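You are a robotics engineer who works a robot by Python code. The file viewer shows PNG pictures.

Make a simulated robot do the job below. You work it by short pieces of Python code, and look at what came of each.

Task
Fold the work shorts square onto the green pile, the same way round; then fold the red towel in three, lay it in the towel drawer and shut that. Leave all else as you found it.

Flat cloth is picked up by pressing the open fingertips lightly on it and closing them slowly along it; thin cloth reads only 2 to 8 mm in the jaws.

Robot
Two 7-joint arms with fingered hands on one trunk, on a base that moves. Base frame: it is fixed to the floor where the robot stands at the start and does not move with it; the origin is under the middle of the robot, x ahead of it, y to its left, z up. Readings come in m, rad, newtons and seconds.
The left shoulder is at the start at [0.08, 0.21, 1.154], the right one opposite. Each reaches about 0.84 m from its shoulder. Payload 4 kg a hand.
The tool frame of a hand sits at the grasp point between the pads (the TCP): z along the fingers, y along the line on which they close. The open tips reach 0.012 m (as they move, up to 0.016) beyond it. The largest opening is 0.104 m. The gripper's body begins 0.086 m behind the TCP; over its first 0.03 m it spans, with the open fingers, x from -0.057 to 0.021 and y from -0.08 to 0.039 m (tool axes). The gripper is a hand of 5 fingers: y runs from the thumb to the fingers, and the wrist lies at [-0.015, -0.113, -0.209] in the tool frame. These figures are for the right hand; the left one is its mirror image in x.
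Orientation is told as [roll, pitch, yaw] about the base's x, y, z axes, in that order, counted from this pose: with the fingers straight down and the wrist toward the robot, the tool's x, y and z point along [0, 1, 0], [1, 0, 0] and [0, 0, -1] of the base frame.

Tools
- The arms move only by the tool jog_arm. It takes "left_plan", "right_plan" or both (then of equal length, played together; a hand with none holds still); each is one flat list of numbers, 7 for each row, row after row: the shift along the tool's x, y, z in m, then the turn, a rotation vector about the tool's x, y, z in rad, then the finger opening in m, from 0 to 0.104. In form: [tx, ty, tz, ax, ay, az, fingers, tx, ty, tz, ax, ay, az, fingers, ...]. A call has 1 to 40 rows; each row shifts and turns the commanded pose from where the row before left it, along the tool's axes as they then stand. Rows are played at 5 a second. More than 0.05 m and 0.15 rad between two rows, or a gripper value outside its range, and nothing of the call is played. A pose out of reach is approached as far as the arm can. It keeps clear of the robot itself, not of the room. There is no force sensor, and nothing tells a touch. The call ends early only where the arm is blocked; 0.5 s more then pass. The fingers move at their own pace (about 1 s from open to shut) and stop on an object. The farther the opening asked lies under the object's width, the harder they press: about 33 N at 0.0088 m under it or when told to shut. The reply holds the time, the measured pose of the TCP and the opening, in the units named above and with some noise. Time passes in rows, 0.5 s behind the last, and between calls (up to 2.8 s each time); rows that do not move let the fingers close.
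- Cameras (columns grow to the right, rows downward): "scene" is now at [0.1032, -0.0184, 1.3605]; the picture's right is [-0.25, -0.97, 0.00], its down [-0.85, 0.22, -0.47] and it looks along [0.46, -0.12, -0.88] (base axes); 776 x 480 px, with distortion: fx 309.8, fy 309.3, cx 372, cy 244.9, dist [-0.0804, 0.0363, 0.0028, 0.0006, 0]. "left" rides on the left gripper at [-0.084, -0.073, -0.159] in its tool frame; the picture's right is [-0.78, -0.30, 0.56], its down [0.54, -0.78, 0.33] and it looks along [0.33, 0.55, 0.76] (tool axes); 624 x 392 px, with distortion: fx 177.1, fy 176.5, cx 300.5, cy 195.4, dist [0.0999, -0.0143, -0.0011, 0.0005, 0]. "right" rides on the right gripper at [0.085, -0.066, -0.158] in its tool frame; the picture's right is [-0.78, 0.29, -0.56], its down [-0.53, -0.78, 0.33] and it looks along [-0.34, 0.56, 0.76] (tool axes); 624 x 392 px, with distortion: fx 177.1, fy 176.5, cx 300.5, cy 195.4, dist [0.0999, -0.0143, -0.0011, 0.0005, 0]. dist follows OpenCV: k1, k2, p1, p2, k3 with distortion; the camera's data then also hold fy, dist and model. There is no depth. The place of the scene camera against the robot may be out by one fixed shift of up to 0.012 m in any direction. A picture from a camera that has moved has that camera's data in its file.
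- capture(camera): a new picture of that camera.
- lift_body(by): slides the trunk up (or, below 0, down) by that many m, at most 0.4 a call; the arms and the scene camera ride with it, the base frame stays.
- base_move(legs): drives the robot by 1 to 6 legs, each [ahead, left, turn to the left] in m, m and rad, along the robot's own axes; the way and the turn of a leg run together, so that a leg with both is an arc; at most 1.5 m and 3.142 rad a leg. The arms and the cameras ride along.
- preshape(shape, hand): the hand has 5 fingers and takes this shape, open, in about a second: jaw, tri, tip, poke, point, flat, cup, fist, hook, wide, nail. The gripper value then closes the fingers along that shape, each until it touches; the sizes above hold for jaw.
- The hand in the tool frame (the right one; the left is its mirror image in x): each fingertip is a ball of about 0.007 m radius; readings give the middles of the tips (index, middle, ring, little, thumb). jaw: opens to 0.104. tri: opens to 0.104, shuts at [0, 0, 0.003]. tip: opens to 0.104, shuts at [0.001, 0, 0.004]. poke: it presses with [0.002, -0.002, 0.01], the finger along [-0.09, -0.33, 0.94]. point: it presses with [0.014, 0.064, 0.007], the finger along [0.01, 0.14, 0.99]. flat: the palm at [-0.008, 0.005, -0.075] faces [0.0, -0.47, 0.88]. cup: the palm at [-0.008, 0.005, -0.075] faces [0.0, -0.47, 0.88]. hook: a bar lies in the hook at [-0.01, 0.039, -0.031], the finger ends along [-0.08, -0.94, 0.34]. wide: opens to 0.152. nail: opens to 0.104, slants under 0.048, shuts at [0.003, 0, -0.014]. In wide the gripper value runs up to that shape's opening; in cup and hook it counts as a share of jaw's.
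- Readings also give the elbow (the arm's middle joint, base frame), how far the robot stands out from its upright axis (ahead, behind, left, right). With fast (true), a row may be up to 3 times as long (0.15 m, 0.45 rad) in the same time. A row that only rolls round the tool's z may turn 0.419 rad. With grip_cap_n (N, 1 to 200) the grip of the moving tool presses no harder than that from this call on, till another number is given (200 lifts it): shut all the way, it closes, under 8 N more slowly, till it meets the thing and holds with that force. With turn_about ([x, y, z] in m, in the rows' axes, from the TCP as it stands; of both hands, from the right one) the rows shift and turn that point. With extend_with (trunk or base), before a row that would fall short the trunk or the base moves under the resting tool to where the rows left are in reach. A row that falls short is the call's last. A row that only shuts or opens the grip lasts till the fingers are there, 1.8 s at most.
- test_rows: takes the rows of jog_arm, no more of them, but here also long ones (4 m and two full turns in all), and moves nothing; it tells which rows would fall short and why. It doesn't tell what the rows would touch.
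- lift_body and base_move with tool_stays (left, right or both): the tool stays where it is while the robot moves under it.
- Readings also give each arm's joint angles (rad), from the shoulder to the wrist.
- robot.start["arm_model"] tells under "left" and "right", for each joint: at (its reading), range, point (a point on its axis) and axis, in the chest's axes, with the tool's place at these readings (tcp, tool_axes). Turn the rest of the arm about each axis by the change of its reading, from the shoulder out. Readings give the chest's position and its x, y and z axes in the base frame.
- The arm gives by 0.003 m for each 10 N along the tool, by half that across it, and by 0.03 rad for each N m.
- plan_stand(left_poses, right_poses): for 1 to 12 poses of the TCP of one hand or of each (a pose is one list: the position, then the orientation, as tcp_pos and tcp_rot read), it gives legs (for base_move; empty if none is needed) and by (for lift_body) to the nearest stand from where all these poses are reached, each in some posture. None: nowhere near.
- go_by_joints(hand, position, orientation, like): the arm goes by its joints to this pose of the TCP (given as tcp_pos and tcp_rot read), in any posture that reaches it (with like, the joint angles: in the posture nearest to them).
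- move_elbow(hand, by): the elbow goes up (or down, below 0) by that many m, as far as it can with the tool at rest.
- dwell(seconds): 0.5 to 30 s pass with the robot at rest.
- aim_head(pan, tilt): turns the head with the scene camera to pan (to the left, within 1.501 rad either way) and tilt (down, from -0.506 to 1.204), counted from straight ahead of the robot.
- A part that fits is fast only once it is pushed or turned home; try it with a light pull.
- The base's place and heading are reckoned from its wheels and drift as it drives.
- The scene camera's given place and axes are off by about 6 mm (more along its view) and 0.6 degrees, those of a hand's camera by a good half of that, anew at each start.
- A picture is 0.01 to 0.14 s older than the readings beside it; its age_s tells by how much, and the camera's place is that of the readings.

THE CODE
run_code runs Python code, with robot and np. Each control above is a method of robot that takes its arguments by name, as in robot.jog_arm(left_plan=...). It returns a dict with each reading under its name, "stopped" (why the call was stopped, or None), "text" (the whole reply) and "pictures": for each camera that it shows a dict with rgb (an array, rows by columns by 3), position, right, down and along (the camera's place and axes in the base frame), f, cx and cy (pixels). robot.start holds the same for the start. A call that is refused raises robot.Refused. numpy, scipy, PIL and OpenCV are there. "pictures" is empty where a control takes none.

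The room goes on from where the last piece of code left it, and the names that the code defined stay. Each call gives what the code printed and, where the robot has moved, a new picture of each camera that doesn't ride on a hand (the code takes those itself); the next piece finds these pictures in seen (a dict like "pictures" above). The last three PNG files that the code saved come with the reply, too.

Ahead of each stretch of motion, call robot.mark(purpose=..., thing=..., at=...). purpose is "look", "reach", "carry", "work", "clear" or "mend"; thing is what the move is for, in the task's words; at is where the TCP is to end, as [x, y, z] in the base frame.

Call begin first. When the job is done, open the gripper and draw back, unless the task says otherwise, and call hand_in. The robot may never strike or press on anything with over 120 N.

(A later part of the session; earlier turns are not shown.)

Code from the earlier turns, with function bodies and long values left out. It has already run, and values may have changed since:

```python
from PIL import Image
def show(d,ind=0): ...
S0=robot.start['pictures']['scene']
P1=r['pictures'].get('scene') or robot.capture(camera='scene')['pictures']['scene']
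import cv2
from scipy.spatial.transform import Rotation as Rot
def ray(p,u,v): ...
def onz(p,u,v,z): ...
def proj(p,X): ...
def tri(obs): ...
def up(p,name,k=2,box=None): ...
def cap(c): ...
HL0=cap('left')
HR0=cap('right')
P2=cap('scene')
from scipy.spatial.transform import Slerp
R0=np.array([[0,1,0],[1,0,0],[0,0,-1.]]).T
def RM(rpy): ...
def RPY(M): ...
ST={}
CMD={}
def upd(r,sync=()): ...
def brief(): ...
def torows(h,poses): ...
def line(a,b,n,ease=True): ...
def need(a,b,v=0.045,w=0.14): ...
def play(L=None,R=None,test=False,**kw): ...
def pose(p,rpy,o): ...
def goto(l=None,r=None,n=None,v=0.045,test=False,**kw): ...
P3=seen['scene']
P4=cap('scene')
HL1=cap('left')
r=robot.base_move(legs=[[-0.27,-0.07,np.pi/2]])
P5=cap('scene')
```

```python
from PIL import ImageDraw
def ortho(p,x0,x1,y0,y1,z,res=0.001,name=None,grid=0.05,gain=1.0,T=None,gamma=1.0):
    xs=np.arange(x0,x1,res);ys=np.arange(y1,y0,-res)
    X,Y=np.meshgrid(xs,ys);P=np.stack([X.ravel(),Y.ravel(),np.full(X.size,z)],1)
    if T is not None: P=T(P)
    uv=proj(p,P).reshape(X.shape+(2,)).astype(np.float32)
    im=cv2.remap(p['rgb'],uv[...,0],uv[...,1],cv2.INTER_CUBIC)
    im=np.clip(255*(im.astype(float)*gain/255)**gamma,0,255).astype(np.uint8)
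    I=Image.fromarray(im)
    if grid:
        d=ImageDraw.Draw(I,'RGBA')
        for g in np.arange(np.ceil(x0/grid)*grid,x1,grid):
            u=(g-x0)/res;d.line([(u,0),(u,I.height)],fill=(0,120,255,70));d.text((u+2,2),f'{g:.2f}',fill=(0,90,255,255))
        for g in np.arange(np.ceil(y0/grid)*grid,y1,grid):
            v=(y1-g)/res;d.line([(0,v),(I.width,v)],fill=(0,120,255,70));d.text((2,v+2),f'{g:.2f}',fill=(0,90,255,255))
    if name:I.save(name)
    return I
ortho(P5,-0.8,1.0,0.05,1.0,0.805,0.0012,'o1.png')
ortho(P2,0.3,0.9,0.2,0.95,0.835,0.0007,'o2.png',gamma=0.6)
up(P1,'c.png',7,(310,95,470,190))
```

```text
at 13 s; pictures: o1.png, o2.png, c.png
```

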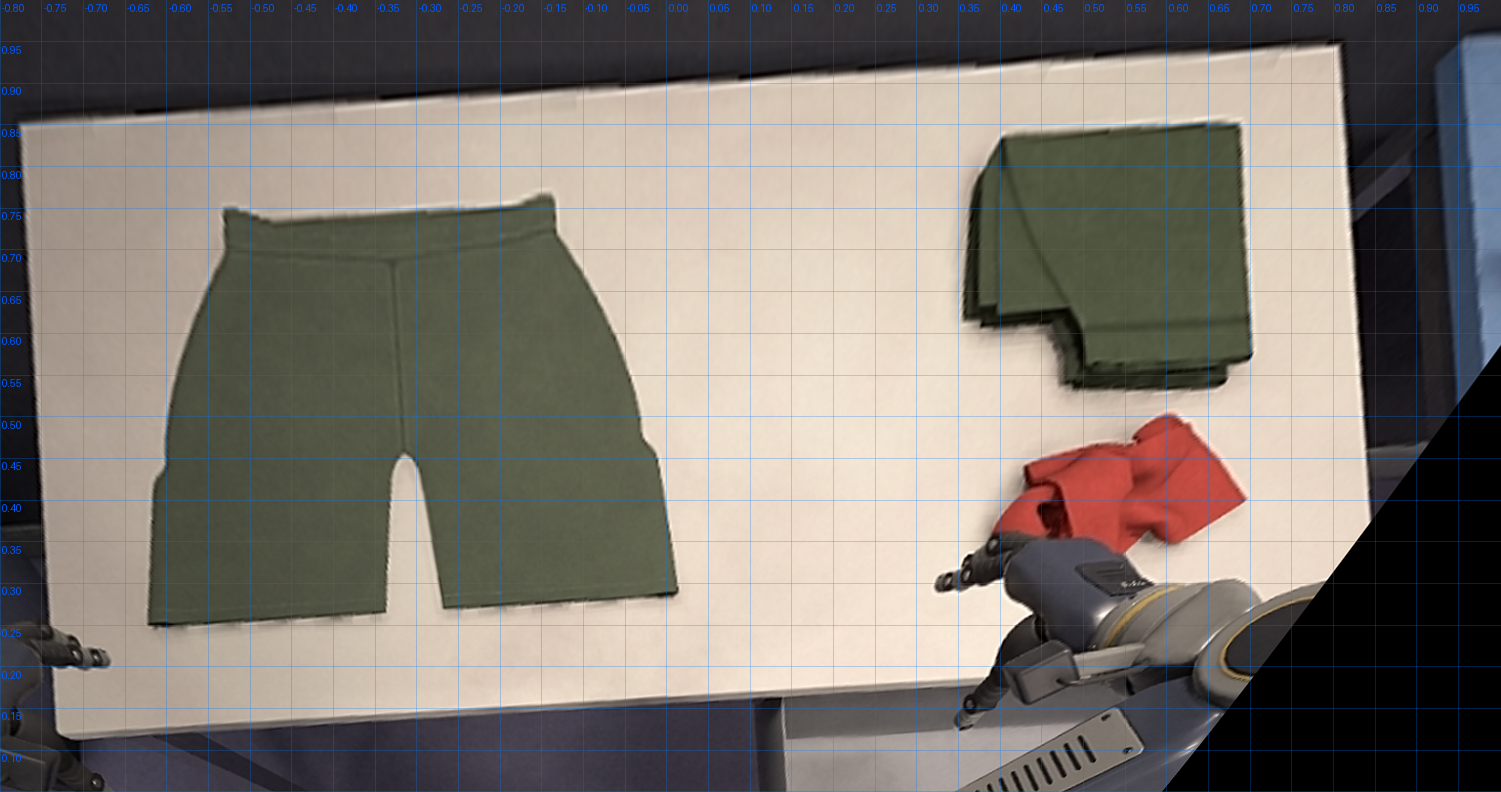

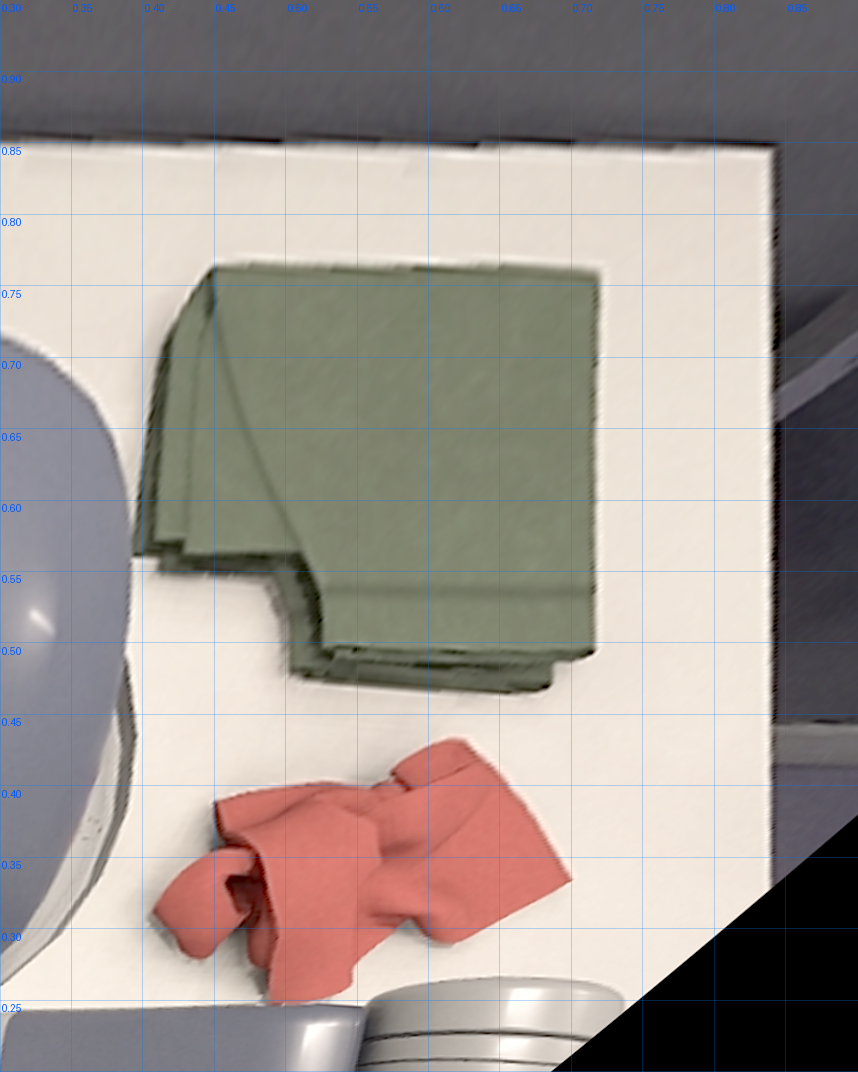

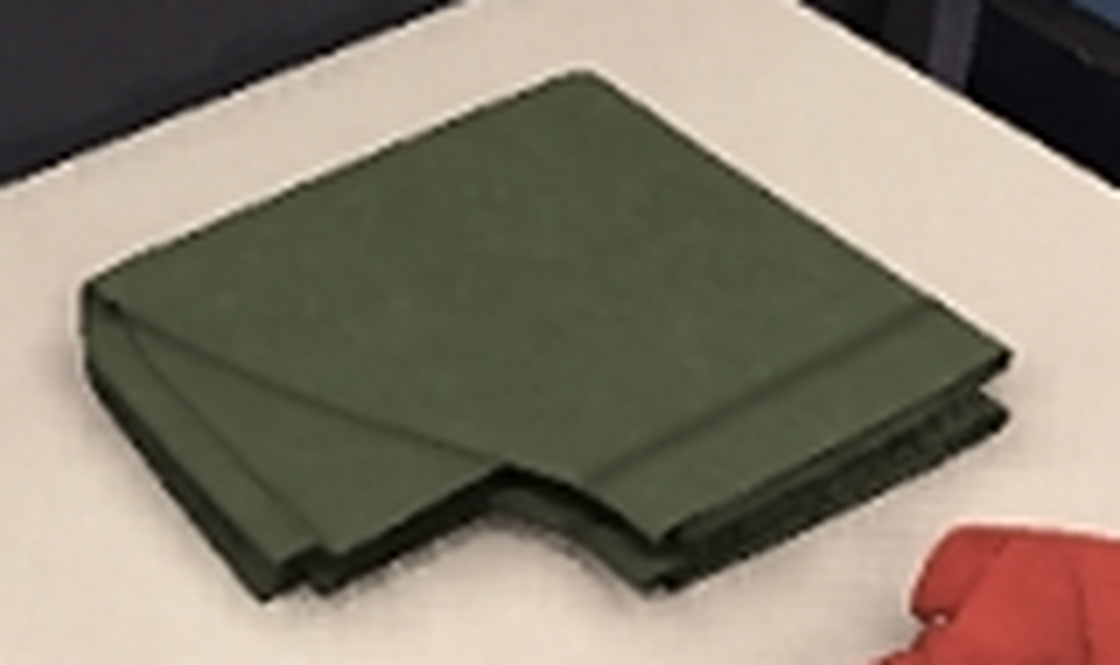

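```python
HL2=cap('left');HR2=cap('right')
up(HL2,'l.png',2.5);up(HR2,'r.png',2.5)
print('leg',onz(P5,255,418,0),onz(P5,252,420,0))
print('base front',onz(P5,370,466,0.3),onz(P5,370,466,0.2),onz(P5,370,466,0.7))
up(P5,'c.png',5,(190,175,460,330))
```

```text
leg [-0.6828  0.1507  0.    ] [-0.6934  0.1415  0.    ]
base front [-0.1573  0.0028  0.3   ] [-0.1587  0.0114  0.2   ] [-0.1517 -0.0314  0.7   ]
at 13 s; pictures: l.png, r.png, c.png
```

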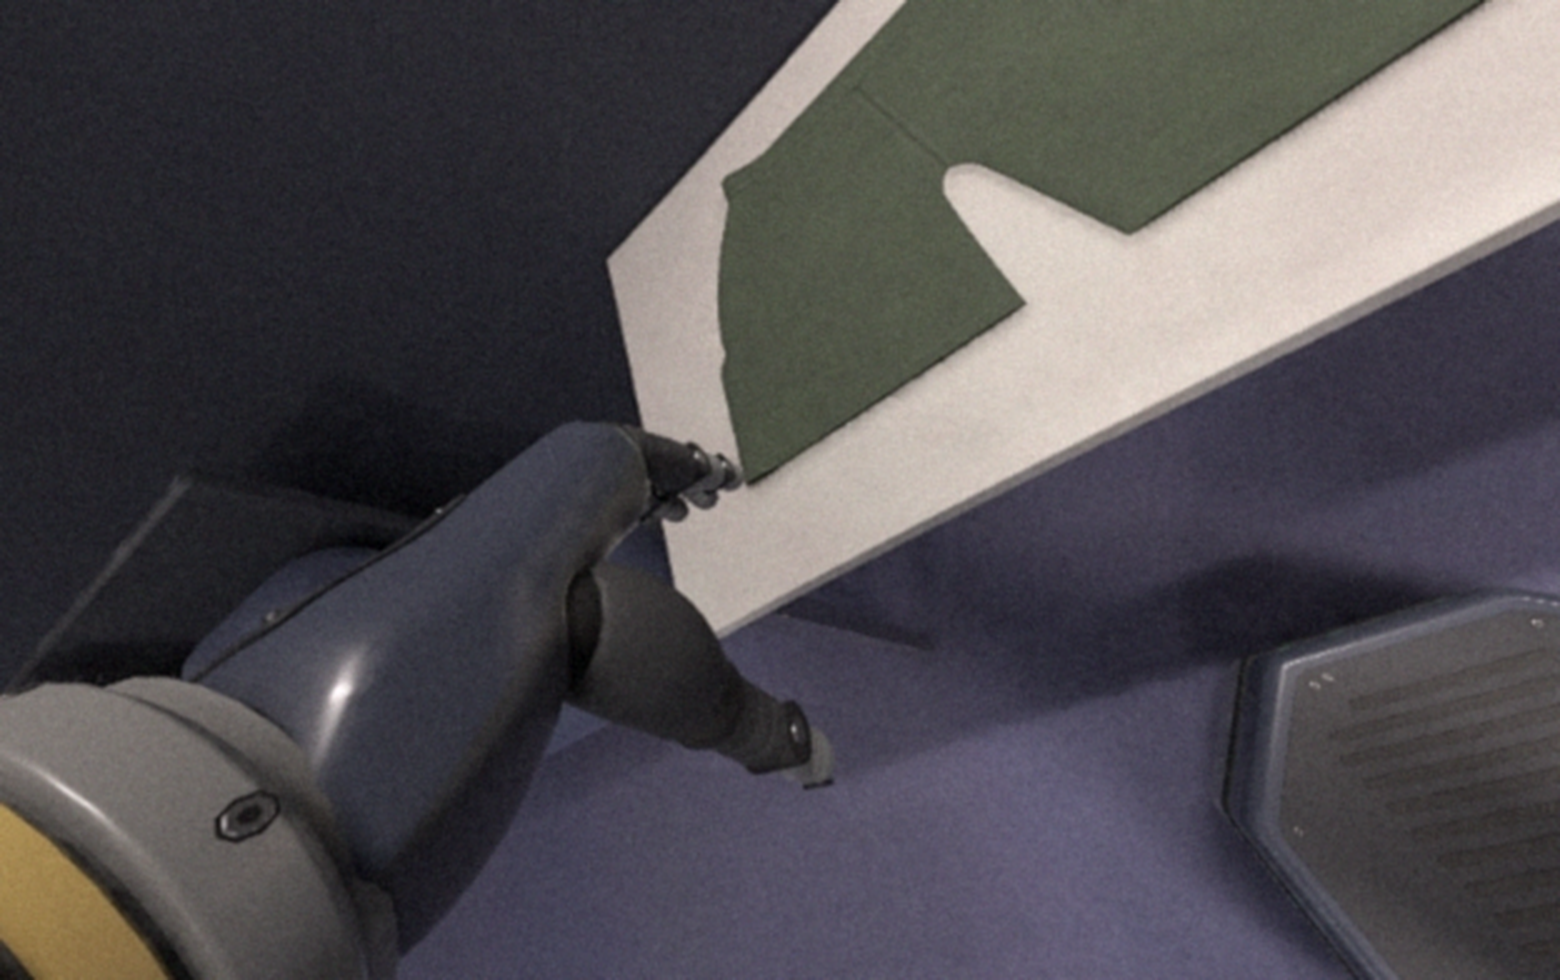

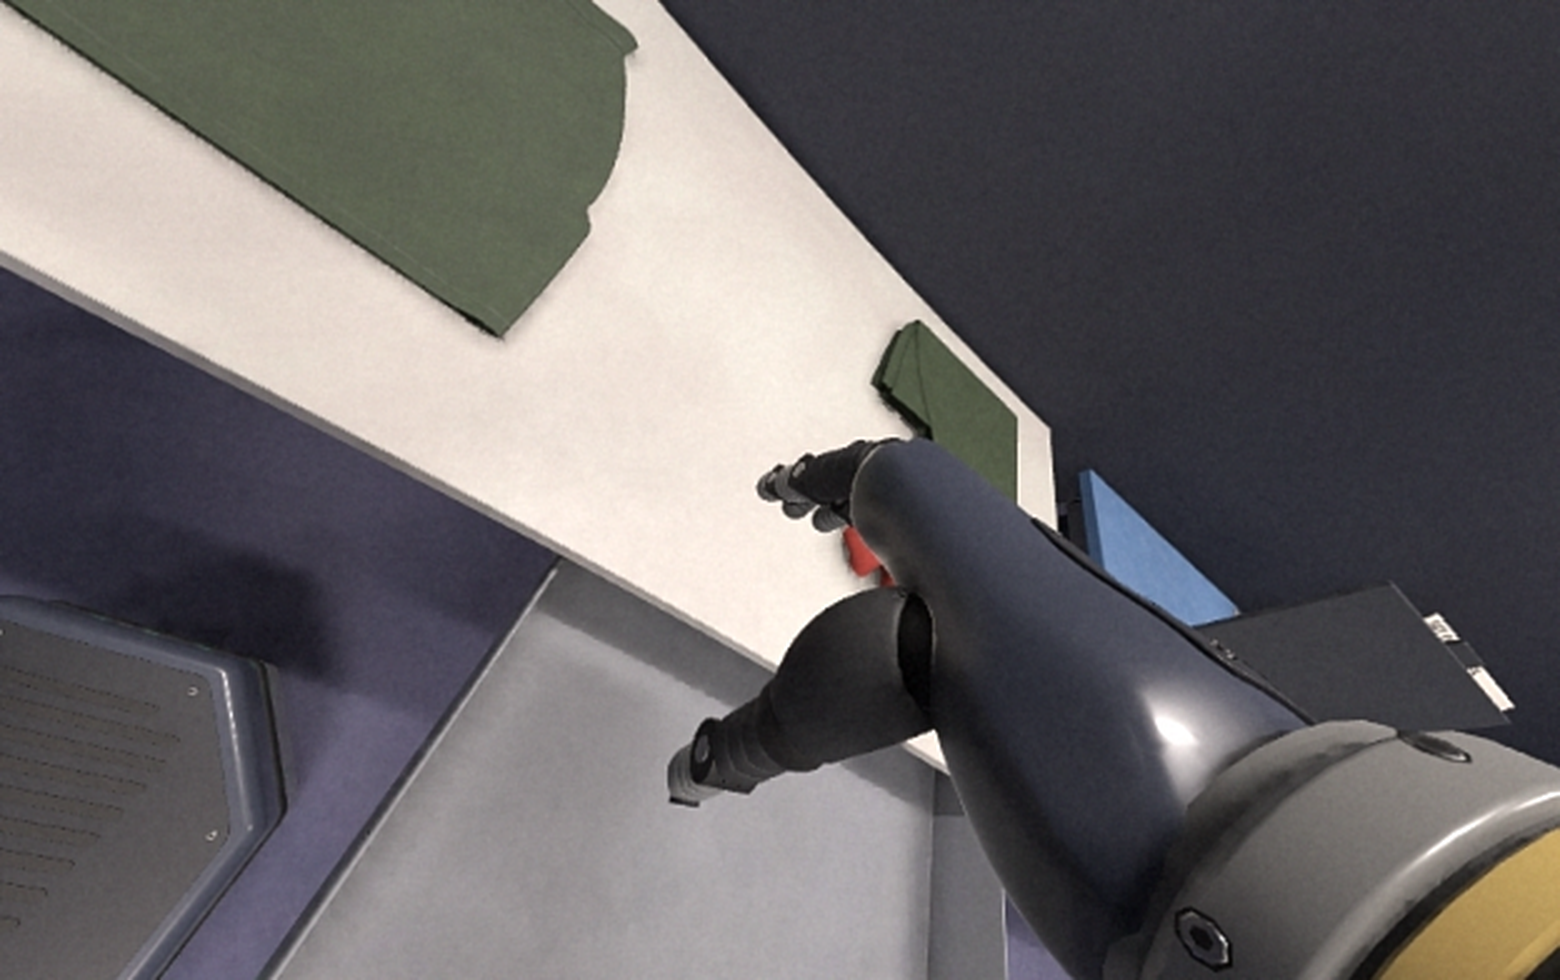

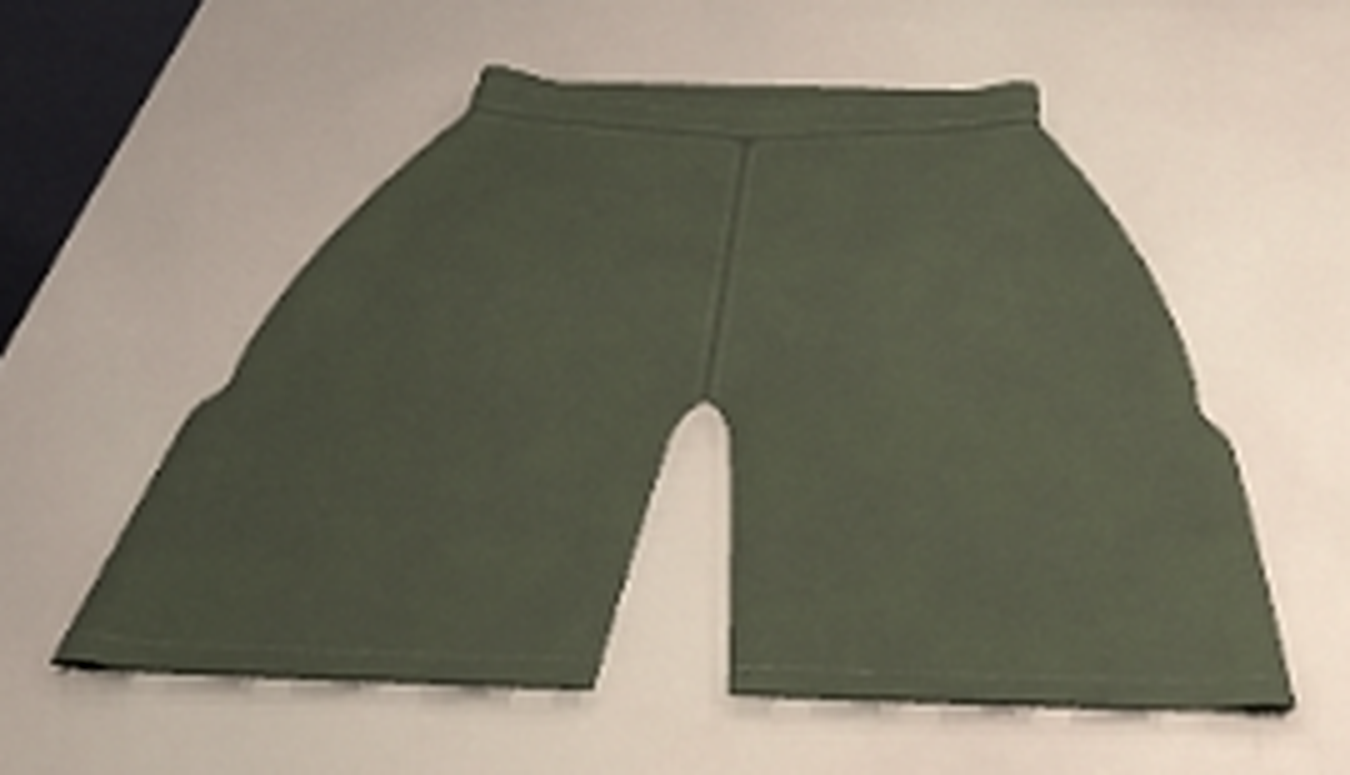

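```python
def U(p,u,v,k,o=(0,0)): return (p,(u+.5)/k-.5+o[0],(v+.5)/k-.5+o[1])
c5=lambda u,v:U(P5,u,v,5,(190,175))
l2=lambda u,v:U(HL2,u,v,2.5); r2=lambda u,v:U(HR2,u,v,2.5)
for n,o in dict(hemLo=[c5(52,662),l2(748,484)],hemLi=[c5(594,688),l2(1026,302)],hemRi=[c5(731,693),l2(1129,234)],hemRo=[c5(1294,706),r2(503,336)],
   crotch=[c5(706,401),l2(952,166)],wL=[c5(485,68),l2(724,181)],wR=[c5(1036,85),r2(637,47)],wmid=[c5(746,139),l2(857,90)],
   tFL=[U(P5,468,338,2),l2(607,260)],tFR=[U(P5,1285,360,2),r2(1050,428)],pileFL=[U(P5,1092,380,2),r2(918,321)],pileFR=[U(P5,1244,385,2),r2(1017,414)]).items():
    print(n,*tri(o))
# table height from the front edge: line seen by both hand cameras
for z in (0.795,0.8,0.805,0.81,0.815):
    a=[onz(*l2(1555,206),z),onz(*l2(730,624),z),onz(*r2(4,252),z),onz(*r2(770,662),z),onz(*U(P5,275,706,2),z),onz(*U(P5,1220,740,2),z)]
    print(z,[np.round(x[:2],4).tolist() for x in a])
```

```text
hemLo [-0.6021  0.2363  0.837 ] [0.0019924031196376164, 0.0019924031196374495]
hemLi [-0.3385  0.2701  0.8082] [0.005143083682527696, 0.0051430836825275906]
hemRi [-0.2697  0.2761  0.8057] [0.00546040921453923, 0.0054604092145392755]
hemRo [0.0109 0.2864 0.8211] [0.004754176680040766, 0.004754176680040756]
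crotch [-0.3154  0.4547  0.8122] [0.0037170338593103727, 0.00371703385931061]
wL [-0.5203  0.7207  0.8283] [0.0019294042721724697, 0.0019294042721725347]
wR [-0.1371  0.7368  0.8259] [0.0007884924479686172, 0.0007884924479683637]
wmid [-0.3324  0.688   0.8074] [0.0032809189698780107, 0.0032809189698780666]
tFL [-0.7737  0.8423  0.8123] [0.0031772512281417614, 0.003177251228141496]
tFR [0.7325 0.8742 0.85  ] [0.009569256335434555, 0.009569256335434621]
pileFL [0.3577 0.7595 0.8589] [0.0034999828465028305, 0.0034999828465027364]
pileFR [0.5904 0.7517 0.8773] [0.009250772859670481, 0.009250772859670619]
0.795 [[-0.1608, 0.1691], [-0.6834, 0.1341], [-0.1533, 0.1662], [0.3555, 0.2036], [-0.726, 0.1207], [0.3807, 0.1888]]
0.8 [[-0.1647, 0.1669], [-0.68, 0.1324], [-0.1495, 0.1649], [0.3524, 0.2018], [-0.7219, 0.1192], [0.377, 0.1868]]
0.805 [[-0.1686, 0.1647], [-0.6767, 0.1306], [-0.1456, 0.1635], [0.3493, 0.1999], [-0.7177, 0.1176], [0.3733, 0.1847]]
0.81 [[-0.1724, 0.1625], [-0.6733, 0.1289], [-0.1417, 0.1622], [0.3462, 0.1981], [-0.7135, 0.116], [0.3696, 0.1827]]
0.815 [[-0.1763, 0.1603], [-0.6699, 0.1272], [-0.1379, 0.1608], [0.3431, 0.1962], [-0.7094, 0.1145], [0.3659, 0.1806]]
at 13 s; pictures: none, as the robot has not moved
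```

```python
from scipy.optimize import least_squares
from scipy.ndimage import map_coordinates
def corr(p,c):
    # c: 3 shift + 3 rot in camera axes
    A=np.stack([p['right'],p['down'],p['along']],1).astype(float)
    u,_,vt=np.linalg.svd(A);A=u@vt
    B=A@Rot.from_rotvec(c[3:6]).as_matrix()
    q=dict(p);q['position']=np.array(p['position'])+A@c[:3];q['right'],q['down'],q['along']=B.T
    return q
def T2W(P,t):
    P=np.atleast_2d(np.array(P,float));c,s=np.cos(t[2]),np.sin(t[2])
    return np.stack([t[0]+c*P[:,0]-s*P[:,1],t[1]+s*P[:,0]+c*P[:,1],P[:,2]],1)
def W2T(P,t):
    P=np.atleast_2d(np.array(P,float));c,s=np.cos(t[2]),np.sin(t[2]);x=P[:,0]-t[0];y=P[:,1]-t[1]
    return np.stack([c*x+s*y,-s*x+c*y,P[:,2]],1)
def edgepts(dim,e,s):
    Lx,Ly,z=dim;s=np.asarray(s);o=np.ones_like(s)
    return [np.stack([s*Lx,0*o,z*o],1),np.stack([Lx*o,s*Ly,z*o],1),np.stack([s*Lx,Ly*o,z*o],1),np.stack([0*o,s*Ly,z*o],1)][e]
INW=[np.array([0,1,0.]),np.array([-1,0,0.]),np.array([0,-1,0.]),np.array([1,0,0.])]
def detect(p,t,dim,w=8):
    g=p['rgb'].astype(float).min(2);H,W=g.shape;out=[]
    for e in range(4):
        s=np.linspace(0.02,0.98,70 if e%2==0 else 35);P=edgepts(dim,e,s)
        a=proj(p,T2W(P,t));b=proj(p,T2W(edgepts(dim,e,s+0.002),t));c=proj(p,T2W(P+0.005*INW[e],t))
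        for i in range(len(s)):
            if not(10<a[i,0]<W-10 and 10<a[i,1]<H-10):continue
            d=b[i]-a[i];d/=np.linalg.norm(d);n=np.array([-d[1],d[0]])
            if n@(c[i]-a[i])>0:n=-n
            k=np.arange(-w-3,w+3.01,0.25)
            pr=np.mean([map_coordinates(g,[a[i,1]+k*n[1]+j*d[1],a[i,0]+k*n[0]+j*d[0]],order=1,mode='nearest') for j in(-1.5,-.5,.5,1.5)],0)
            top=np.median(pr[:10])
            if top<130 or pr[:10].std()>7:continue
            idx=np.where(pr<top*0.80)[0]
            if len(idx)==0 or idx[0]<10 or idx[0]>len(k)-10:continue
            j=idx[0];gr=-(pr[2:]-pr[:-2]);lo=max(j-6,1);seg=gr[lo-1:j+4];ww=np.clip(seg-0.6*seg.max(),0,None)
            if seg.max()<8:continue
            kk=(k[lo:j+5][:len(ww)]*ww).sum()/ww.sum()
            out.append((e,*(a[i]+kk*n)))
    return np.array(out)
def rays(p,uv):
    K=np.array([[p['f'],0,p['cx']],[0,p.get('fy',p['f']),p['cy']],[0,0,1.]])
    xy=cv2.undistortPointsIter(np.array(uv,float).reshape(-1,1,2),K,np.array(p['dist'],float),None,None,(3,100,1e-9))[:,0]
    return np.c_[xy,np.ones(len(xy))]
def eres(p,t,dim,E,xy):
    A=np.stack([p['right'],p['down'],p['along']],1);d=xy@A.T;d/=np.linalg.norm(d,axis=1)[:,None];res=np.zeros(len(E))
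    for e in range(4):
        m=E==e
        if m.any():
            q=T2W(edgepts(dim,e,[0.,1.]),t)-p['position'];n=np.cross(q[0],q[1]);n/=np.linalg.norm(n);res[m]=d[m]@n*p['f']
    return res
views=[(S0,0,0),(P1,0,0),(P2,0,0),(P3,0,0),(P4,0,0),(HL0,1,0),(HL1,1,0),(P5,0,1),(HL2,1,1),(HR2,2,1)]
x=np.r_[np.zeros(18),1.585,0.73,0.805,-0.705,0.16,-0.005,-0.725,0.118,0.062]
def fitall(views,x,ws=(9,5,3)):
    for w in ws:
        D=[]
        for p,c,s in views:
            d=detect(corr(p,x[6*c:6*c+6]),x[21+3*s:24+3*s],x[18:21],w)
            D.append((d[:,0].astype(int),rays(p,d[:,1:])) if len(d) else None)
        def F(x):
            r=[eres(corr(p,x[6*c:6*c+6]),x[21+3*s:24+3*s],x[18:21],*d)/1.0 for (p,c,s),d in zip(views,D) if d]
            return np.concatenate(r)
        sig=np.r_[[.007]*3,[.008]*3,[.0025]*3,[.004]*3,[.0025]*3,[.004]*3]
        def G(x):
            r=F(x);r=np.sign(r)*np.sqrt(np.log1p((r/0.5)**2))*0.6
            return np.r_[r,x[:18]/sig]
        s=least_squares(G,x,x_scale=0.01);x=s.x
        print(w,[0 if d is None else len(d[0]) for d in D],np.median(np.abs(F(x))))
    print(x[:18].reshape(3,6),x[18:21],x[21:].reshape(-1,3),'sd',np.sqrt(np.diag(np.linalg.inv(s.jac.T@s.jac)))[18:21])
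    return x
X=fitall(views,x)
```

```text
9 [48, 74, 85, 47, 48, 40, 42, 181, 66, 57] 0.12096396781282015
5 [47, 75, 86, 52, 51, 48, 60, 179, 70, 62] 0.11218649323301363
3 [45, 82, 86, 53, 55, 52, 59, 178, 69, 62] 0.111535653506499
[[-0.0075 -0.0013  0.0054  0.0039 -0.0014 -0.0082]
 [ 0.0034  0.0024 -0.0038 -0.0045 -0.0006  0.0007]
 [-0.0007  0.0013  0.0005 -0.0044 -0.0008  0.0013]] [1.5996 0.7409 0.8007] [[-0.7118  0.1624  0.0037]
 [-0.7387  0.1223  0.0698]] sd [0.0046 0.0022 0.0021]
at 13 s; pictures: none, as the robot has not moved
```

```python
CAL={'scene':X[:6],'left':X[6:12],'right':X[12:18]};DIM=X[18:21].copy();ZT=0.801
TT=X[24:27].copy();TT0=X[21:24].copy()
def inT(p,cam,t=None):
    t=TT if t is None else t
    q=corr(p,CAL[cam]);Rz=Rot.from_rotvec([0,0,-t[2]]).as_matrix()
    q['position']=W2T(q['position'],t)[0]
    for k in('right','down','along'):q[k]=Rz@q[k]
    return q
def capT(c): return inT(cap(c),c)
def baseT():
    b=ST['robot x, y, heading'];return np.r_[W2T([b[0],b[1],0],TT)[0,:2],b[2]-TT[2]]
T5=inT(P5,'scene');TL2=inT(HL2,'left');TR2=inT(HR2,'right')
T0=inT(S0,'scene',TT0);T1=inT(P1,'scene',TT0);T2=inT(P2,'scene',TT0);T3=inT(P3,'scene',TT0);TL1=inT(HL1,'left',TT0);TL0=inT(HL0,'left',TT0);TR0=inT(HR0,'right',TT0)
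c5=lambda u,v:U(T5,u,v,5,(190,175));l2=lambda u,v:U(TL2,u,v,2.5); r2=lambda u,v:U(TR2,u,v,2.5)
for n,o in dict(hemLo=[c5(52,662),l2(748,484)],hemLi=[c5(594,688),l2(1026,302)],hemRi=[c5(731,693),l2(1129,234)],hemRo=[c5(1294,706),r2(503,336)],
   crotch=[c5(706,401),l2(952,166)],wL=[c5(485,68),l2(724,181)],wR=[c5(1036,85),r2(637,47)],wmid=[c5(746,139),l2(857,90)],
   pileFL=[U(T5,1092,380,2),r2(918,321),U(T2,995,442,2),U(T1,90,283,7,(310,95))],pileFR=[U(T5,1244,385,2),r2(1017,414),U(T2,1167,437,2),U(T1,583,70,7,(310,95))],
   pileWR=[U(T5,1334,504,2),U(T2,1291,576,2),U(T1,1012,350,7,(310,95)),U(T0,184,353,2)],pileWL=[U(T5,1204,497,2),U(T2,1141,583,2),U(T1,660,540,7,(310,95))],
   pileHem=[U(T5,1116,458,2),U(T2,1035,545,2),U(T1,335,555,7,(310,95))],
   drFar=[U(T0,762,244,2),U(T1,1458,663,2),U(TR0,654,153,2)],drIn=[U(T0,750,305,2),U(T1,1350,686,2),U(TL0,861,106,2)]).items():
    print(n,*tri(o))
print(baseT(), 'leg',onz(T5,255,418,0), 'drawer',onz(T0,466,346,0.775),onz(T0,262,391,0.77))
ortho(T5,-0.05,0.85,-0.05,0.78,0.806,0.0008,'o1.png')
ortho(T2,1.05,1.55,0.05,0.7,0.83,0.0006,'o2.png',gamma=0.6)
```

```text
hemLo [0.1408 0.1044 0.8335] [0.0021095893015767113, 0.002109589301576696]
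hemLi [0.4071 0.1132 0.8169] [0.00045809087097913655, 0.000458090870979165]
hemRi [0.4747 0.1145 0.8147] [0.00039743303742866497, 0.00039743303742885785]
hemRo [0.7554 0.1258 0.8018] [0.0011143361091582344, 0.001114336109158111]
crotch [0.4418 0.2948 0.8186] [0.002354574824752348, 0.002354574824752497]
wL [0.2562 0.5755 0.8307] [0.0037300466268304247, 0.003730046626830449]
wR [0.6342 0.6054 0.8049] [0.000772705877906456, 0.0007727058779064884]
wmid [0.4401 0.5278 0.8122] [0.0032939426554477987, 0.0032939426554477107]
pileFL [1.1659 0.6223 0.8233] [0.0005213157558773404, 0.0007624367273498565, 0.0010825737571828586, 0.0013849488146719766]
pileFR [1.4187 0.5988 0.842 ] [0.0025315066531077166, 0.003937717872659228, 0.0016255468749587498, 0.000977876505495186]
pileWR [1.4656 0.3648 0.8013] [0.0003587761284510629, 0.0010257932921987852, 0.002015261568957378, 0.0009087477881394723]
pileWL [1.2579 0.3623 0.8085] [0.0014594705782674795, 0.0005264176962313982, 0.0009390159040694477]
pileHem [1.1607 0.4468 0.7956] [0.007074383060294569, 0.003350210148459073, 0.0038889696098947436]
drFar [ 1.4953 -0.3715  0.7739] [0.0038104263882106767, 0.0005844383151135005, 0.004388469925325391]
drIn [ 1.483  -0.356   0.6719] [0.0030698166083251988, 0.002606949575135265, 0.005601489538464925]
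[ 0.5827 -0.3841  1.5962] leg [0.0559 0.0303 0.    ] drawer [ 0.8782 -0.3718  0.775 ] [0.8933 0.0002 0.77  ]
at 13 s; pictures: o1.png, o2.png
```

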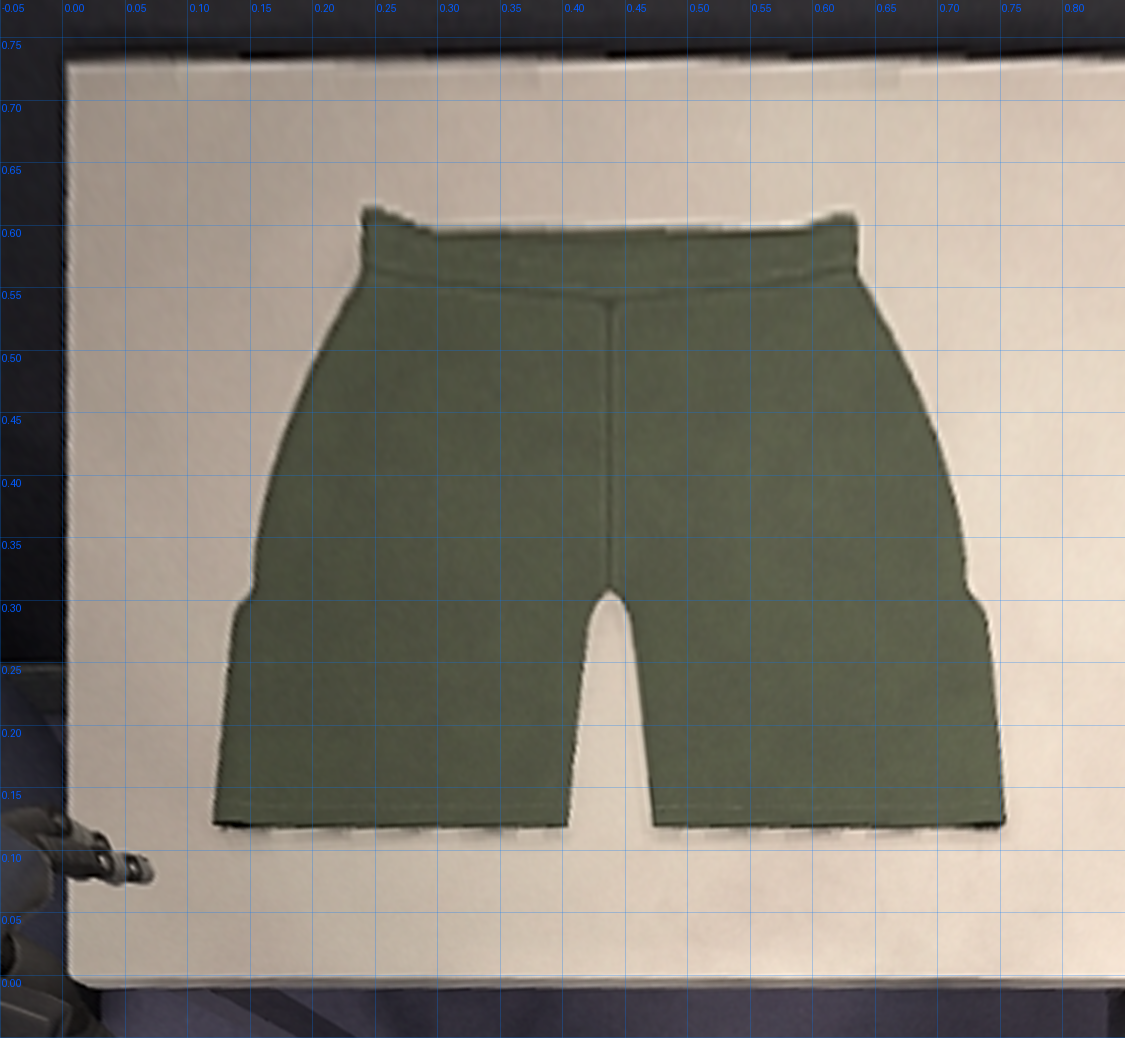

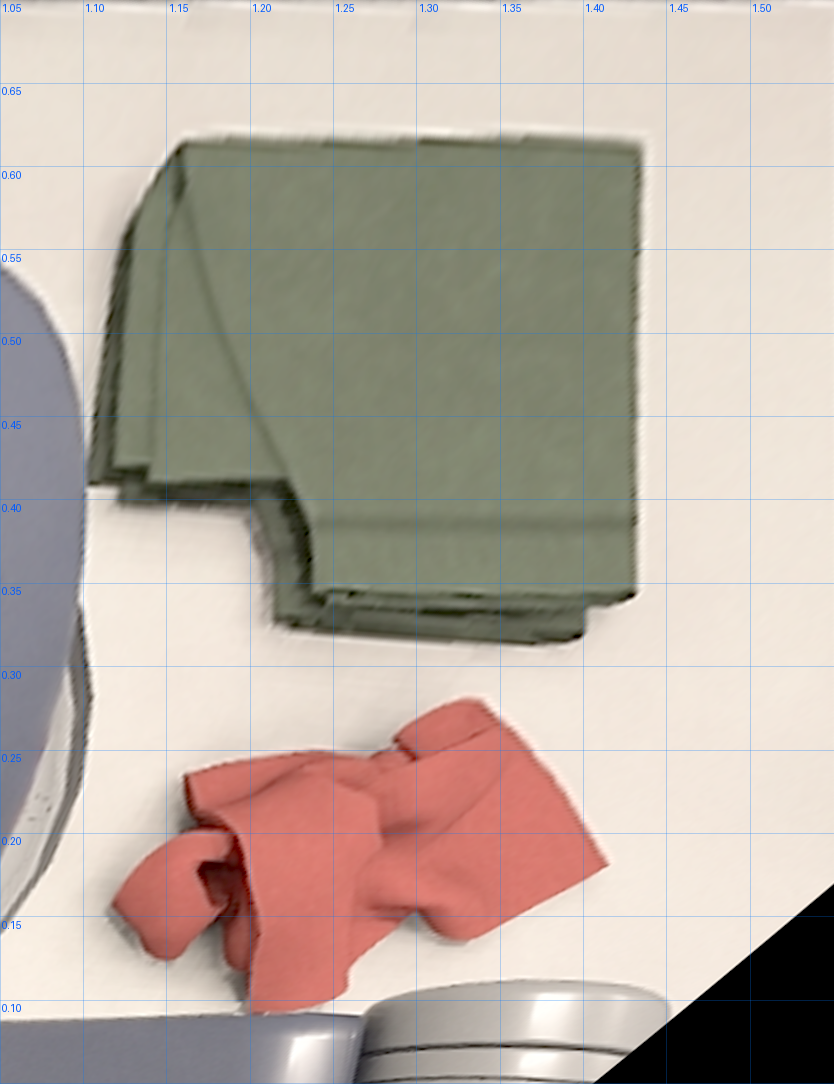

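```python
AM=robot.start['arm_model']
def fk(h,q):
    m=AM[h];Rr=np.eye(3);t=np.zeros(3);pts=[];axs=[]
    for i in range(7):
        p=np.array(m['point'][i]);a=np.array(m['axis'][i]);a=a/np.linalg.norm(a)
        pts.append(Rr@p+t);axs.append(Rr@a)
        Ri=Rot.from_rotvec(a*(q[i]-m['at'][i])).as_matrix()
        t=Rr@(p-Ri@p)+t;Rr=Rr@Ri
    return Rr@np.array(m['tcp'])+t,Rr@np.array(m['tool_axes']).T,np.array(pts),np.array(axs)
def Rz(a):return Rot.from_rotvec([0,0,a]).as_matrix()
def ori(yaw,fwd=0,side=0):
    # yaw: direction of tool y; fwd: fingers point toward tool y; side: fingers point toward tool x
    return RM([0,0,np.radians(yaw)])@Rot.from_rotvec([-np.radians(fwd),0,0]).as_matrix()@Rot.from_rotvec([0,np.radians(side),0]).as_matrix()
def ik(h,p,M,b,zc,q0=None,w0=0.02):
    Rb=Rz(b[2]);pc=Rb.T@(np.array(p)-[b[0],b[1],zc]);Mc=Rb.T@M
    lo,hi=np.array(AM[h]['range']).T;q0=np.array(ST[h+'_joint angles'] if q0 is None else q0)
    def F(q):
        x,N,_,_=fk(h,q);return np.r_[(x-pc)*10,Rot.from_matrix(Mc.T@N).as_rotvec()*2,w0*(q-q0),0.03*((q-(lo+hi)/2)/((hi-lo)/2))**4]
    s=least_squares(F,np.clip(q0,lo+.06,hi-.06),bounds=(lo+.05,hi-.05));x,N,P,_=fk(h,s.x)
    return s.x,np.linalg.norm(x-pc),P@Rb.T+[b[0],b[1],zc]
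def PW(a): return [T2W(a[0],TT)[0],Rz(TT[2])@a[1],a[2]]
def PT(a): return [W2T(a[0],TT)[0],Rz(-TT[2])@a[1],a[2]]
def virt(a,b,zc):
    B=ST['robot x, y, heading'];Rr=Rz(B[2]-b[2])
    return [Rr@(np.array(a[0])-[b[0],b[1],zc])+[B[0],B[1],ST['chest position'][2]],Rr@a[1],a[2]]
print('back band',onz(T5,515,395,0.672),onz(T5,610,397,0.672), onz(*r2(545,612),0.672),onz(*r2(932,803),0.672))
print('handle',tri([U(T0,836,394,2),U(TR0,590,342,2)]),tri([U(T0,878,496,2),U(TR0,526,497,2)]))
print('front near top',onz(*U(T0,933,689,2),0.774),onz(*U(T0,921,692,2),0.774))
print('free line',onz(T0,370,431,0.8),onz(T0,370,431,0.67),W2T([0,0,0],TT0))
up(S0,'c.png',5,(230,100,490,410))
for ps in ([0.93,-0.43,0.745],[0.93,-0.1,0.745]):
  for yaw,f in((90,0),(90,-20),(135,0),(180,0),(45,0)):
    q,e,P=ik('right',ps,ori(yaw,f),baseT(),1.274);print(ps,yaw,f,round(e,4),q.round(2),P[3].round(2))
```

```text
back band [ 0.9322 -0.0249  0.672 ] [ 1.1775 -0.0248  0.672 ] [ 0.9132 -0.0225  0.672 ] [ 1.4831 -0.0102  0.672 ]
handle (array([ 1.2506, -0.4036,  0.7331]), [0.003481646158085647, 0.003481646158085544]) (array([ 1.1041, -0.407 ,  0.7296]), [0.0023555510538070734, 0.002355551053807177])
front near top [ 0.8812 -0.3738  0.774 ] [ 0.8815 -0.362   0.774 ]
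free line [ 0.791  -0.1685  0.8   ] [ 0.7842 -0.1664  0.67  ] [[ 0.7112 -0.1651  0.    ]]
[0.93, -0.43, 0.745] 90 0 0.0 [ 0.64 -0.58  1.26  1.41  1.15 -1.58 -2.1 ] [ 0.68 -0.43  1.03]
[0.93, -0.43, 0.745] 90 -20 0.0 [ 0.82 -0.59  0.96  1.68  0.78 -1.41 -1.84] [ 0.65 -0.41  1.03]
[0.93, -0.43, 0.745] 135 0 0.0001 [ 0.19 -0.74  1.21  1.36  1.17 -1.67 -2.46] [ 0.74 -0.5   1.06]
[0.93, -0.43, 0.745] 180 0 0.0001 [-0.09 -0.86  1.01  1.45  1.06 -1.67 -2.79] [ 0.8  -0.53  1.09]
[0.93, -0.43, 0.745] 45 0 0.0 [ 1.28 -0.52  0.97  1.58  1.11 -1.31 -1.69] [ 0.63 -0.33  1.02]
[0.93, -0.1, 0.745] 90 0 0.0 [ 0.65 -0.37  0.27  1.7   0.69 -1.   -1.14] [ 0.71 -0.4   1.  ]
[0.93, -0.1, 0.745] 90 -20 0.0 [ 0.47 -0.19  0.25  1.68  0.24 -1.27 -0.73] [ 0.75 -0.37  0.98]
[0.93, -0.1, 0.745] 135 0 0.0 [ 0.59 -0.06  0.46  1.48  0.65 -1.6  -1.85] [ 0.76 -0.33  0.98]
[0.93, -0.1, 0.745] 180 0 0.0001 [ 0.83  0.17  0.07  1.26  0.41 -1.93 -2.4 ] [ 0.81 -0.28  0.98]
[0.93, -0.1, 0.745] 45 0 0.0 [ 0.93 -0.52 -0.16  1.78 -0.13 -0.63  0.07] [ 0.66 -0.41  1.02]
at 13 s; pictures: c.png
```

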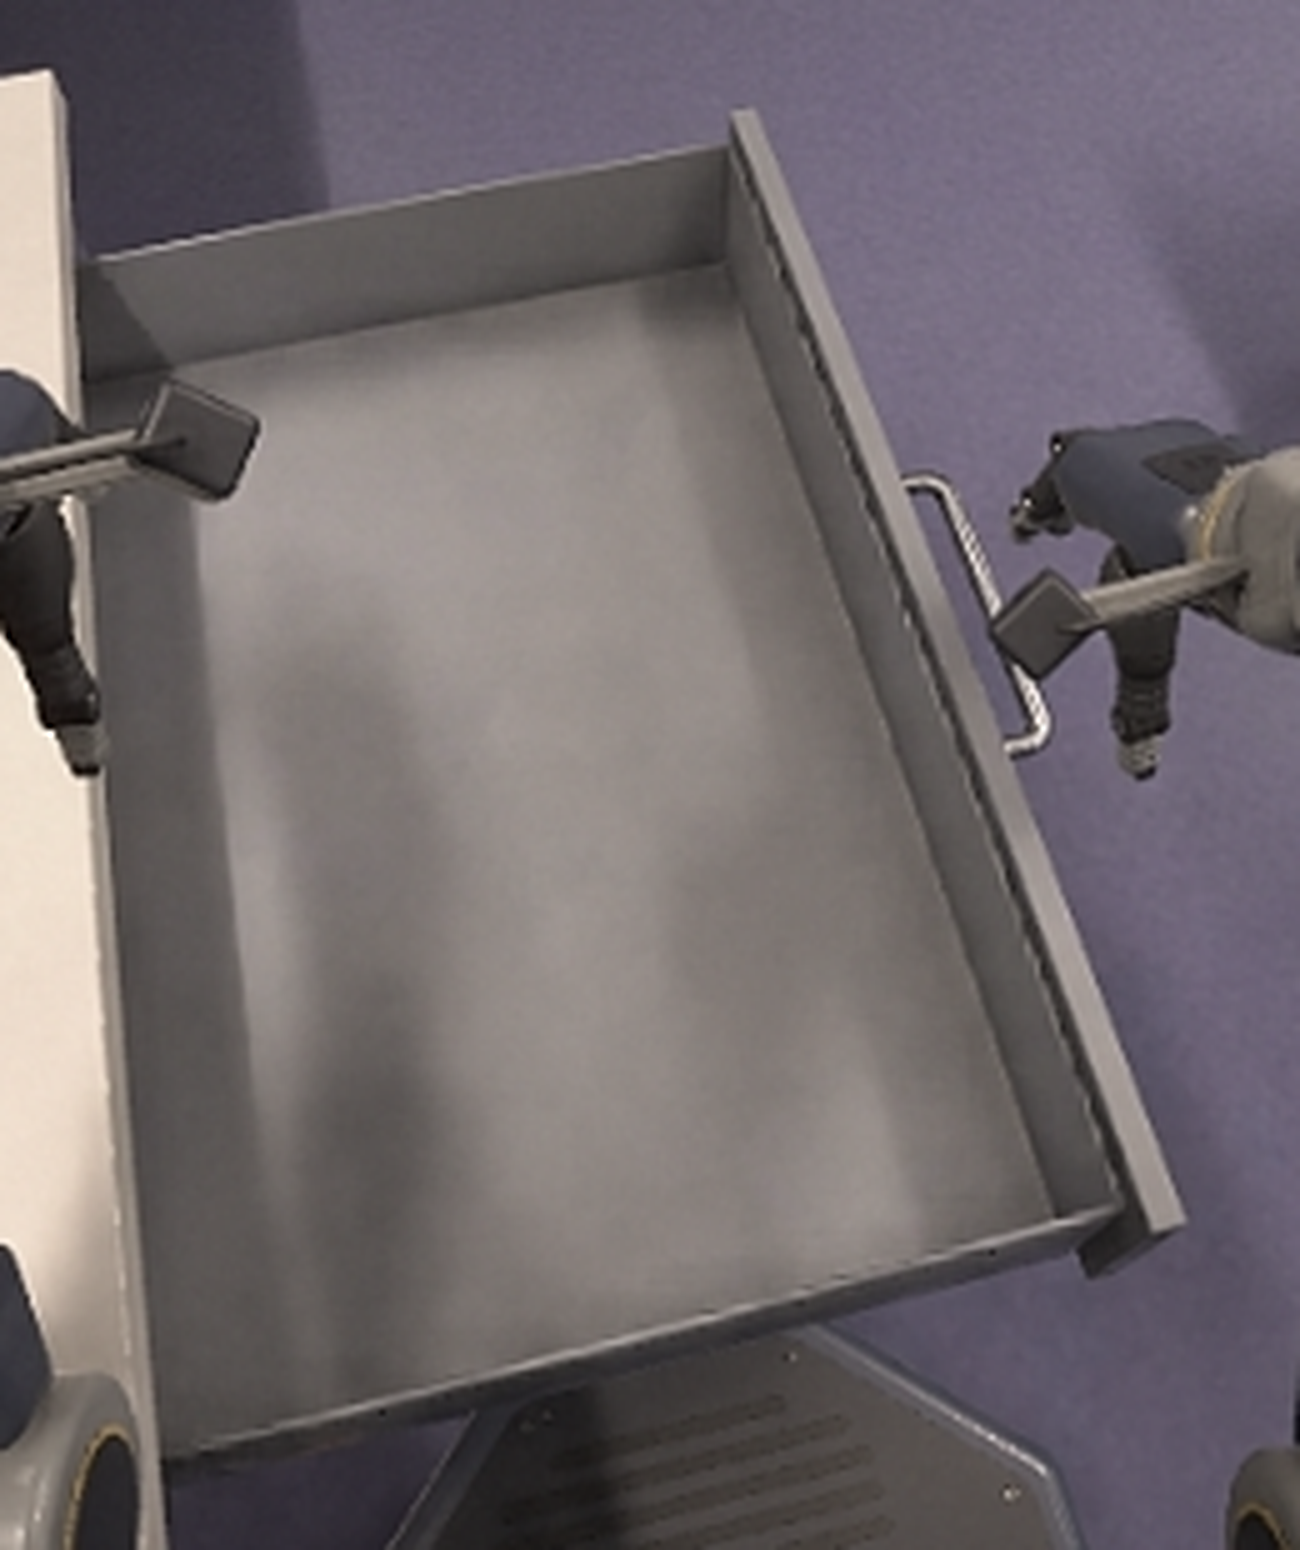

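```python
from scipy.interpolate import PchipInterpolator,CubicSpline
from scipy.spatial.transform import RotationSpline
def path(keys,ns):
    # smooth path through key poses; ns rows per segment
    t=np.r_[0,np.cumsum(ns)];tt=np.arange(1,t[-1]+1)
    te=np.r_[-1,t,t[-1]+1];ext=lambda A:np.array([A[0]]+list(A)+[A[-1]])
    P=PchipInterpolator(te,ext([k[0] for k in keys]))(tt);O=PchipInterpolator(te,ext([k[2] for k in keys]))(tt)
    Q=Rot.from_matrix([k[1] for k in keys]).as_quat()
    for i in range(1,len(Q)):
        if Q[i]@Q[i-1]<0:Q[i]*=-1
    Ms=Rot.from_quat(PchipInterpolator(te,ext(Q))(tt)).as_matrix()
    return [[P[i],Ms[i],float(O[i])] for i in range(len(tt))]
def K(p,M,o):return [np.array(p,float),M,o]
def cur(h):return PT(CMD[h])
def maxstep(h,ps):
    r=np.array(torows(h,ps)).reshape(-1,7);return round(np.linalg.norm(r[:,:3],axis=1).max(),4),round(np.linalg.norm(r[:,3:6],axis=1).max(),3)
def runT(L=None,R=None,test=False,**kw):
    L=[PW(a) for a in L] if L else None;R=[PW(a) for a in R] if R else None
    if test:print(maxstep('left',L) if L else None,maxstep('right',R) if R else None)
    r=play(L,R,test=test,**kw)
    if not test:briefT()
    return r
def briefT():
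    print('t',ST['time_s'],'stopped',ST['stopped'],'baseT',baseT(),'chest z',ST['chest position'][2])
    for h in('left','right'):
        p=W2T(ST[h+'_tcp_pos'],TT)[0]
        print(' ',h,p,'err',p-cur(h)[0],'rot err',Rot.from_matrix(CMD[h][1].T@RM(ST[h+'_tcp_rot'])).as_rotvec().round(3),'open',ST[h+'_opening'],'elbow',W2T(ST[h+'_elbow'],TT)[0].round(3),'q',ST[h+'_joint angles'])
def testV(L,R,b,zc):
    r=robot.test_rows(**{h+'_plan':torows(h,[virt(a,b,zc) for a in ps]) for h,ps in(('left',L),('right',R)) if ps})
    print(r['text'][:900].split('left fingertips')[0].split('right fingertips')[0]);return r
print(cur('left')[0],cur('right')[0])
Rp=path([cur('right'),K([0.95,-0.40,0.87],ori(105),0.06),K([0.95,-0.455,0.75],ori(110),0.05),K([0.95,-0.10,0.745],ori(100),0.05)],[10,5,12])
r=runT(R=Rp,test=True)
print(r.keys())
# fold: left hand far, right hand near
for b in ([0.55,-0.13,np.radians(75)],[0.5,-0.13,np.radians(80)]):
  print('start',b)
  for h,p,M in (('left',[0.62,0.575,0.815],ori(0,0,25)),('left',[0.62,0.575,0.815],ori(20,0,20)),('left',[0.62,0.575,0.815],ori(45)),('right',[0.735,0.14,0.812],ori(180)),('right',[0.735,0.14,0.812],ori(160))):
    q,e,P=ik(h,p,M,b,1.24);print(h,M[:,2].round(2),round(e,4),q.round(2),P[3].round(2),P[5].round(2))
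for b in ([0.3,-0.13,np.radians(75)],[0.27,-0.15,np.radians(80)]):
  print('end',b)
  for h,p,M in (('left',[0.255,0.575,0.83],ori(0,25,25)),('left',[0.255,0.575,0.83],ori(45,0,0)),('right',[0.14,0.14,0.83],ori(180,-25)),('right',[0.14,0.14,0.83],ori(180,0))):
    q,e,P=ik(h,p,M,b,1.24);print(h,M[:,2].round(2),round(e,4),q.round(2),P[3].round(2),P[5].round(2))
```

```text
[ 0.2053 -0.0661  1.0007] [ 0.9447 -0.046   1.0009]
None (np.float64(0.0519), np.float64(0.031))
right hand would fall short: row 8, 9, 10, 11, 12, 13, 14, 15, 16 (row 8: the arm would meet the robot's body; short by 0.004 m and 0.0 rad; another posture of the arm reaches the last pose; with extend_with the robot looks for a place from which the rows are in reach)
right fingertips at the last pose, as now bent (base frame): [[0.196, 0.143, 0.742], [0.212, 0.148, 0.741], [0.229, 0.152, 0.745], [0.244, 0.154, 0.764], [0.23, 0.031, 0.743]]
dict_keys(['stopped', 'text', 'right hand would fall short', 'right fingertips at the last pose, as now bent (base frame)', 'pictures'])
start [0.55, -0.13, np.float64(1.3089969389957472)]
left [ 0.    0.42 -0.91] 0.0001 [-0.05  0.88  0.13  0.54  0.56 -0.96 -1.73] [0.44 0.21 1.04] [0.51 0.5  1.01]
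left [-0.12  0.32 -0.94] 0.0001 [-0.09  0.84  0.06  0.64  0.37 -0.86 -1.19] [0.44 0.2  1.02] [0.53 0.48 1.02]
left [ 0.  0. -1.] 0.0001 [-0.09  0.94  0.14  0.48  0.27 -0.88 -0.67] [0.45 0.22 1.05] [0.53 0.51 1.02]
right [ 0.  0. -1.] 0.0 [ 0.12  0.02 -0.11  1.76  0.66 -1.9  -1.67] [ 0.77 -0.12  0.94] [0.85 0.16 1.02]
right [ 0.  0. -1.] 0.0 [ 0.07 -0.12 -0.02  1.88  0.65 -1.71 -1.43] [ 0.76 -0.16  0.94] [0.85 0.12 1.02]
start [0.5, -0.13, np.float64(1.3962634015954636)]
left [ 0.    0.42 -0.91] 0.0012 [-0.21  1.14  0.29  0.08  0.45 -0.73 -1.8 ] [0.41 0.23 1.1 ] [0.51 0.5  1.01]
left [-0.12  0.32 -0.94] 0.0004 [-0.27  1.06  0.11  0.24  0.31 -0.66 -1.17] [0.42 0.21 1.08] [0.53 0.48 1.02]
left [ 0.  0. -1.] 0.0056 [-0.24  1.16  0.15  0.08  0.23 -0.65 -0.62] [0.42 0.23 1.1 ] [0.53 0.5  1.02]
right [ 0.  0. -1.] 0.0001 [-1.48 -0.42  1.45  1.76  1.07 -1.71 -1.56] [ 0.83 -0.14  0.97] [0.85 0.15 1.02]
right [ 0.  0. -1.] 0.0 [ 0.19 -0.1   0.18  1.86  0.68 -1.84 -1.6 ] [ 0.7  -0.14  0.94] [0.85 0.12 1.02]
end [0.3, -0.13, np.float64(1.3089969389957472)]
left [ 0.38  0.42 -0.82] 0.0002 [ 0.25  0.85  0.43  0.46  0.88 -1.28 -2.2 ] [0.13 0.21 1.03] [0.07 0.5  0.96]
left [ 0.  0. -1.] 0.0001 [ 0.11  0.83  0.16  0.73  0.35 -1.1  -0.86] [0.15 0.21 1.02] [0.16 0.51 1.04]
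right [ 0.42 -0.   -0.91] 0.0 [-0.96  0.67 -0.44  1.13  0.37 -1.56 -0.46] [0.42 0.03 0.99] [0.15 0.16 1.07]
right [ 0.  0. -1.] 0.0 [-0.74  0.39 -0.44  1.43  0.56 -1.27 -0.67] [ 0.49 -0.02  0.96] [0.25 0.16 1.04]
end [0.27, -0.15, np.float64(1.3962634015954636)]
left [ 0.38  0.42 -0.82] 0.0039 [ 0.16  1.05  0.58  0.08  0.75 -1.08 -2.32] [0.09 0.22 1.08] [0.07 0.49 0.96]
left [ 0.  0. -1.] 0.0002 [-0.02  1.05  0.18  0.34  0.33 -0.91 -0.86] [0.13 0.21 1.07] [0.16 0.5  1.04]
right [ 0.42 -0.   -0.91] 0.0 [-0.79  0.59 -0.46  1.26  0.36 -1.61 -0.49] [0.41 0.02 0.98] [0.15 0.16 1.07]
right [ 0.  0. -1.] 0.0 [-0.57  0.32 -0.43  1.52  0.56 -1.32 -0.74] [ 0.47 -0.04  0.95] [0.25 0.16 1.04]
at 13 s; pictures: scene
```

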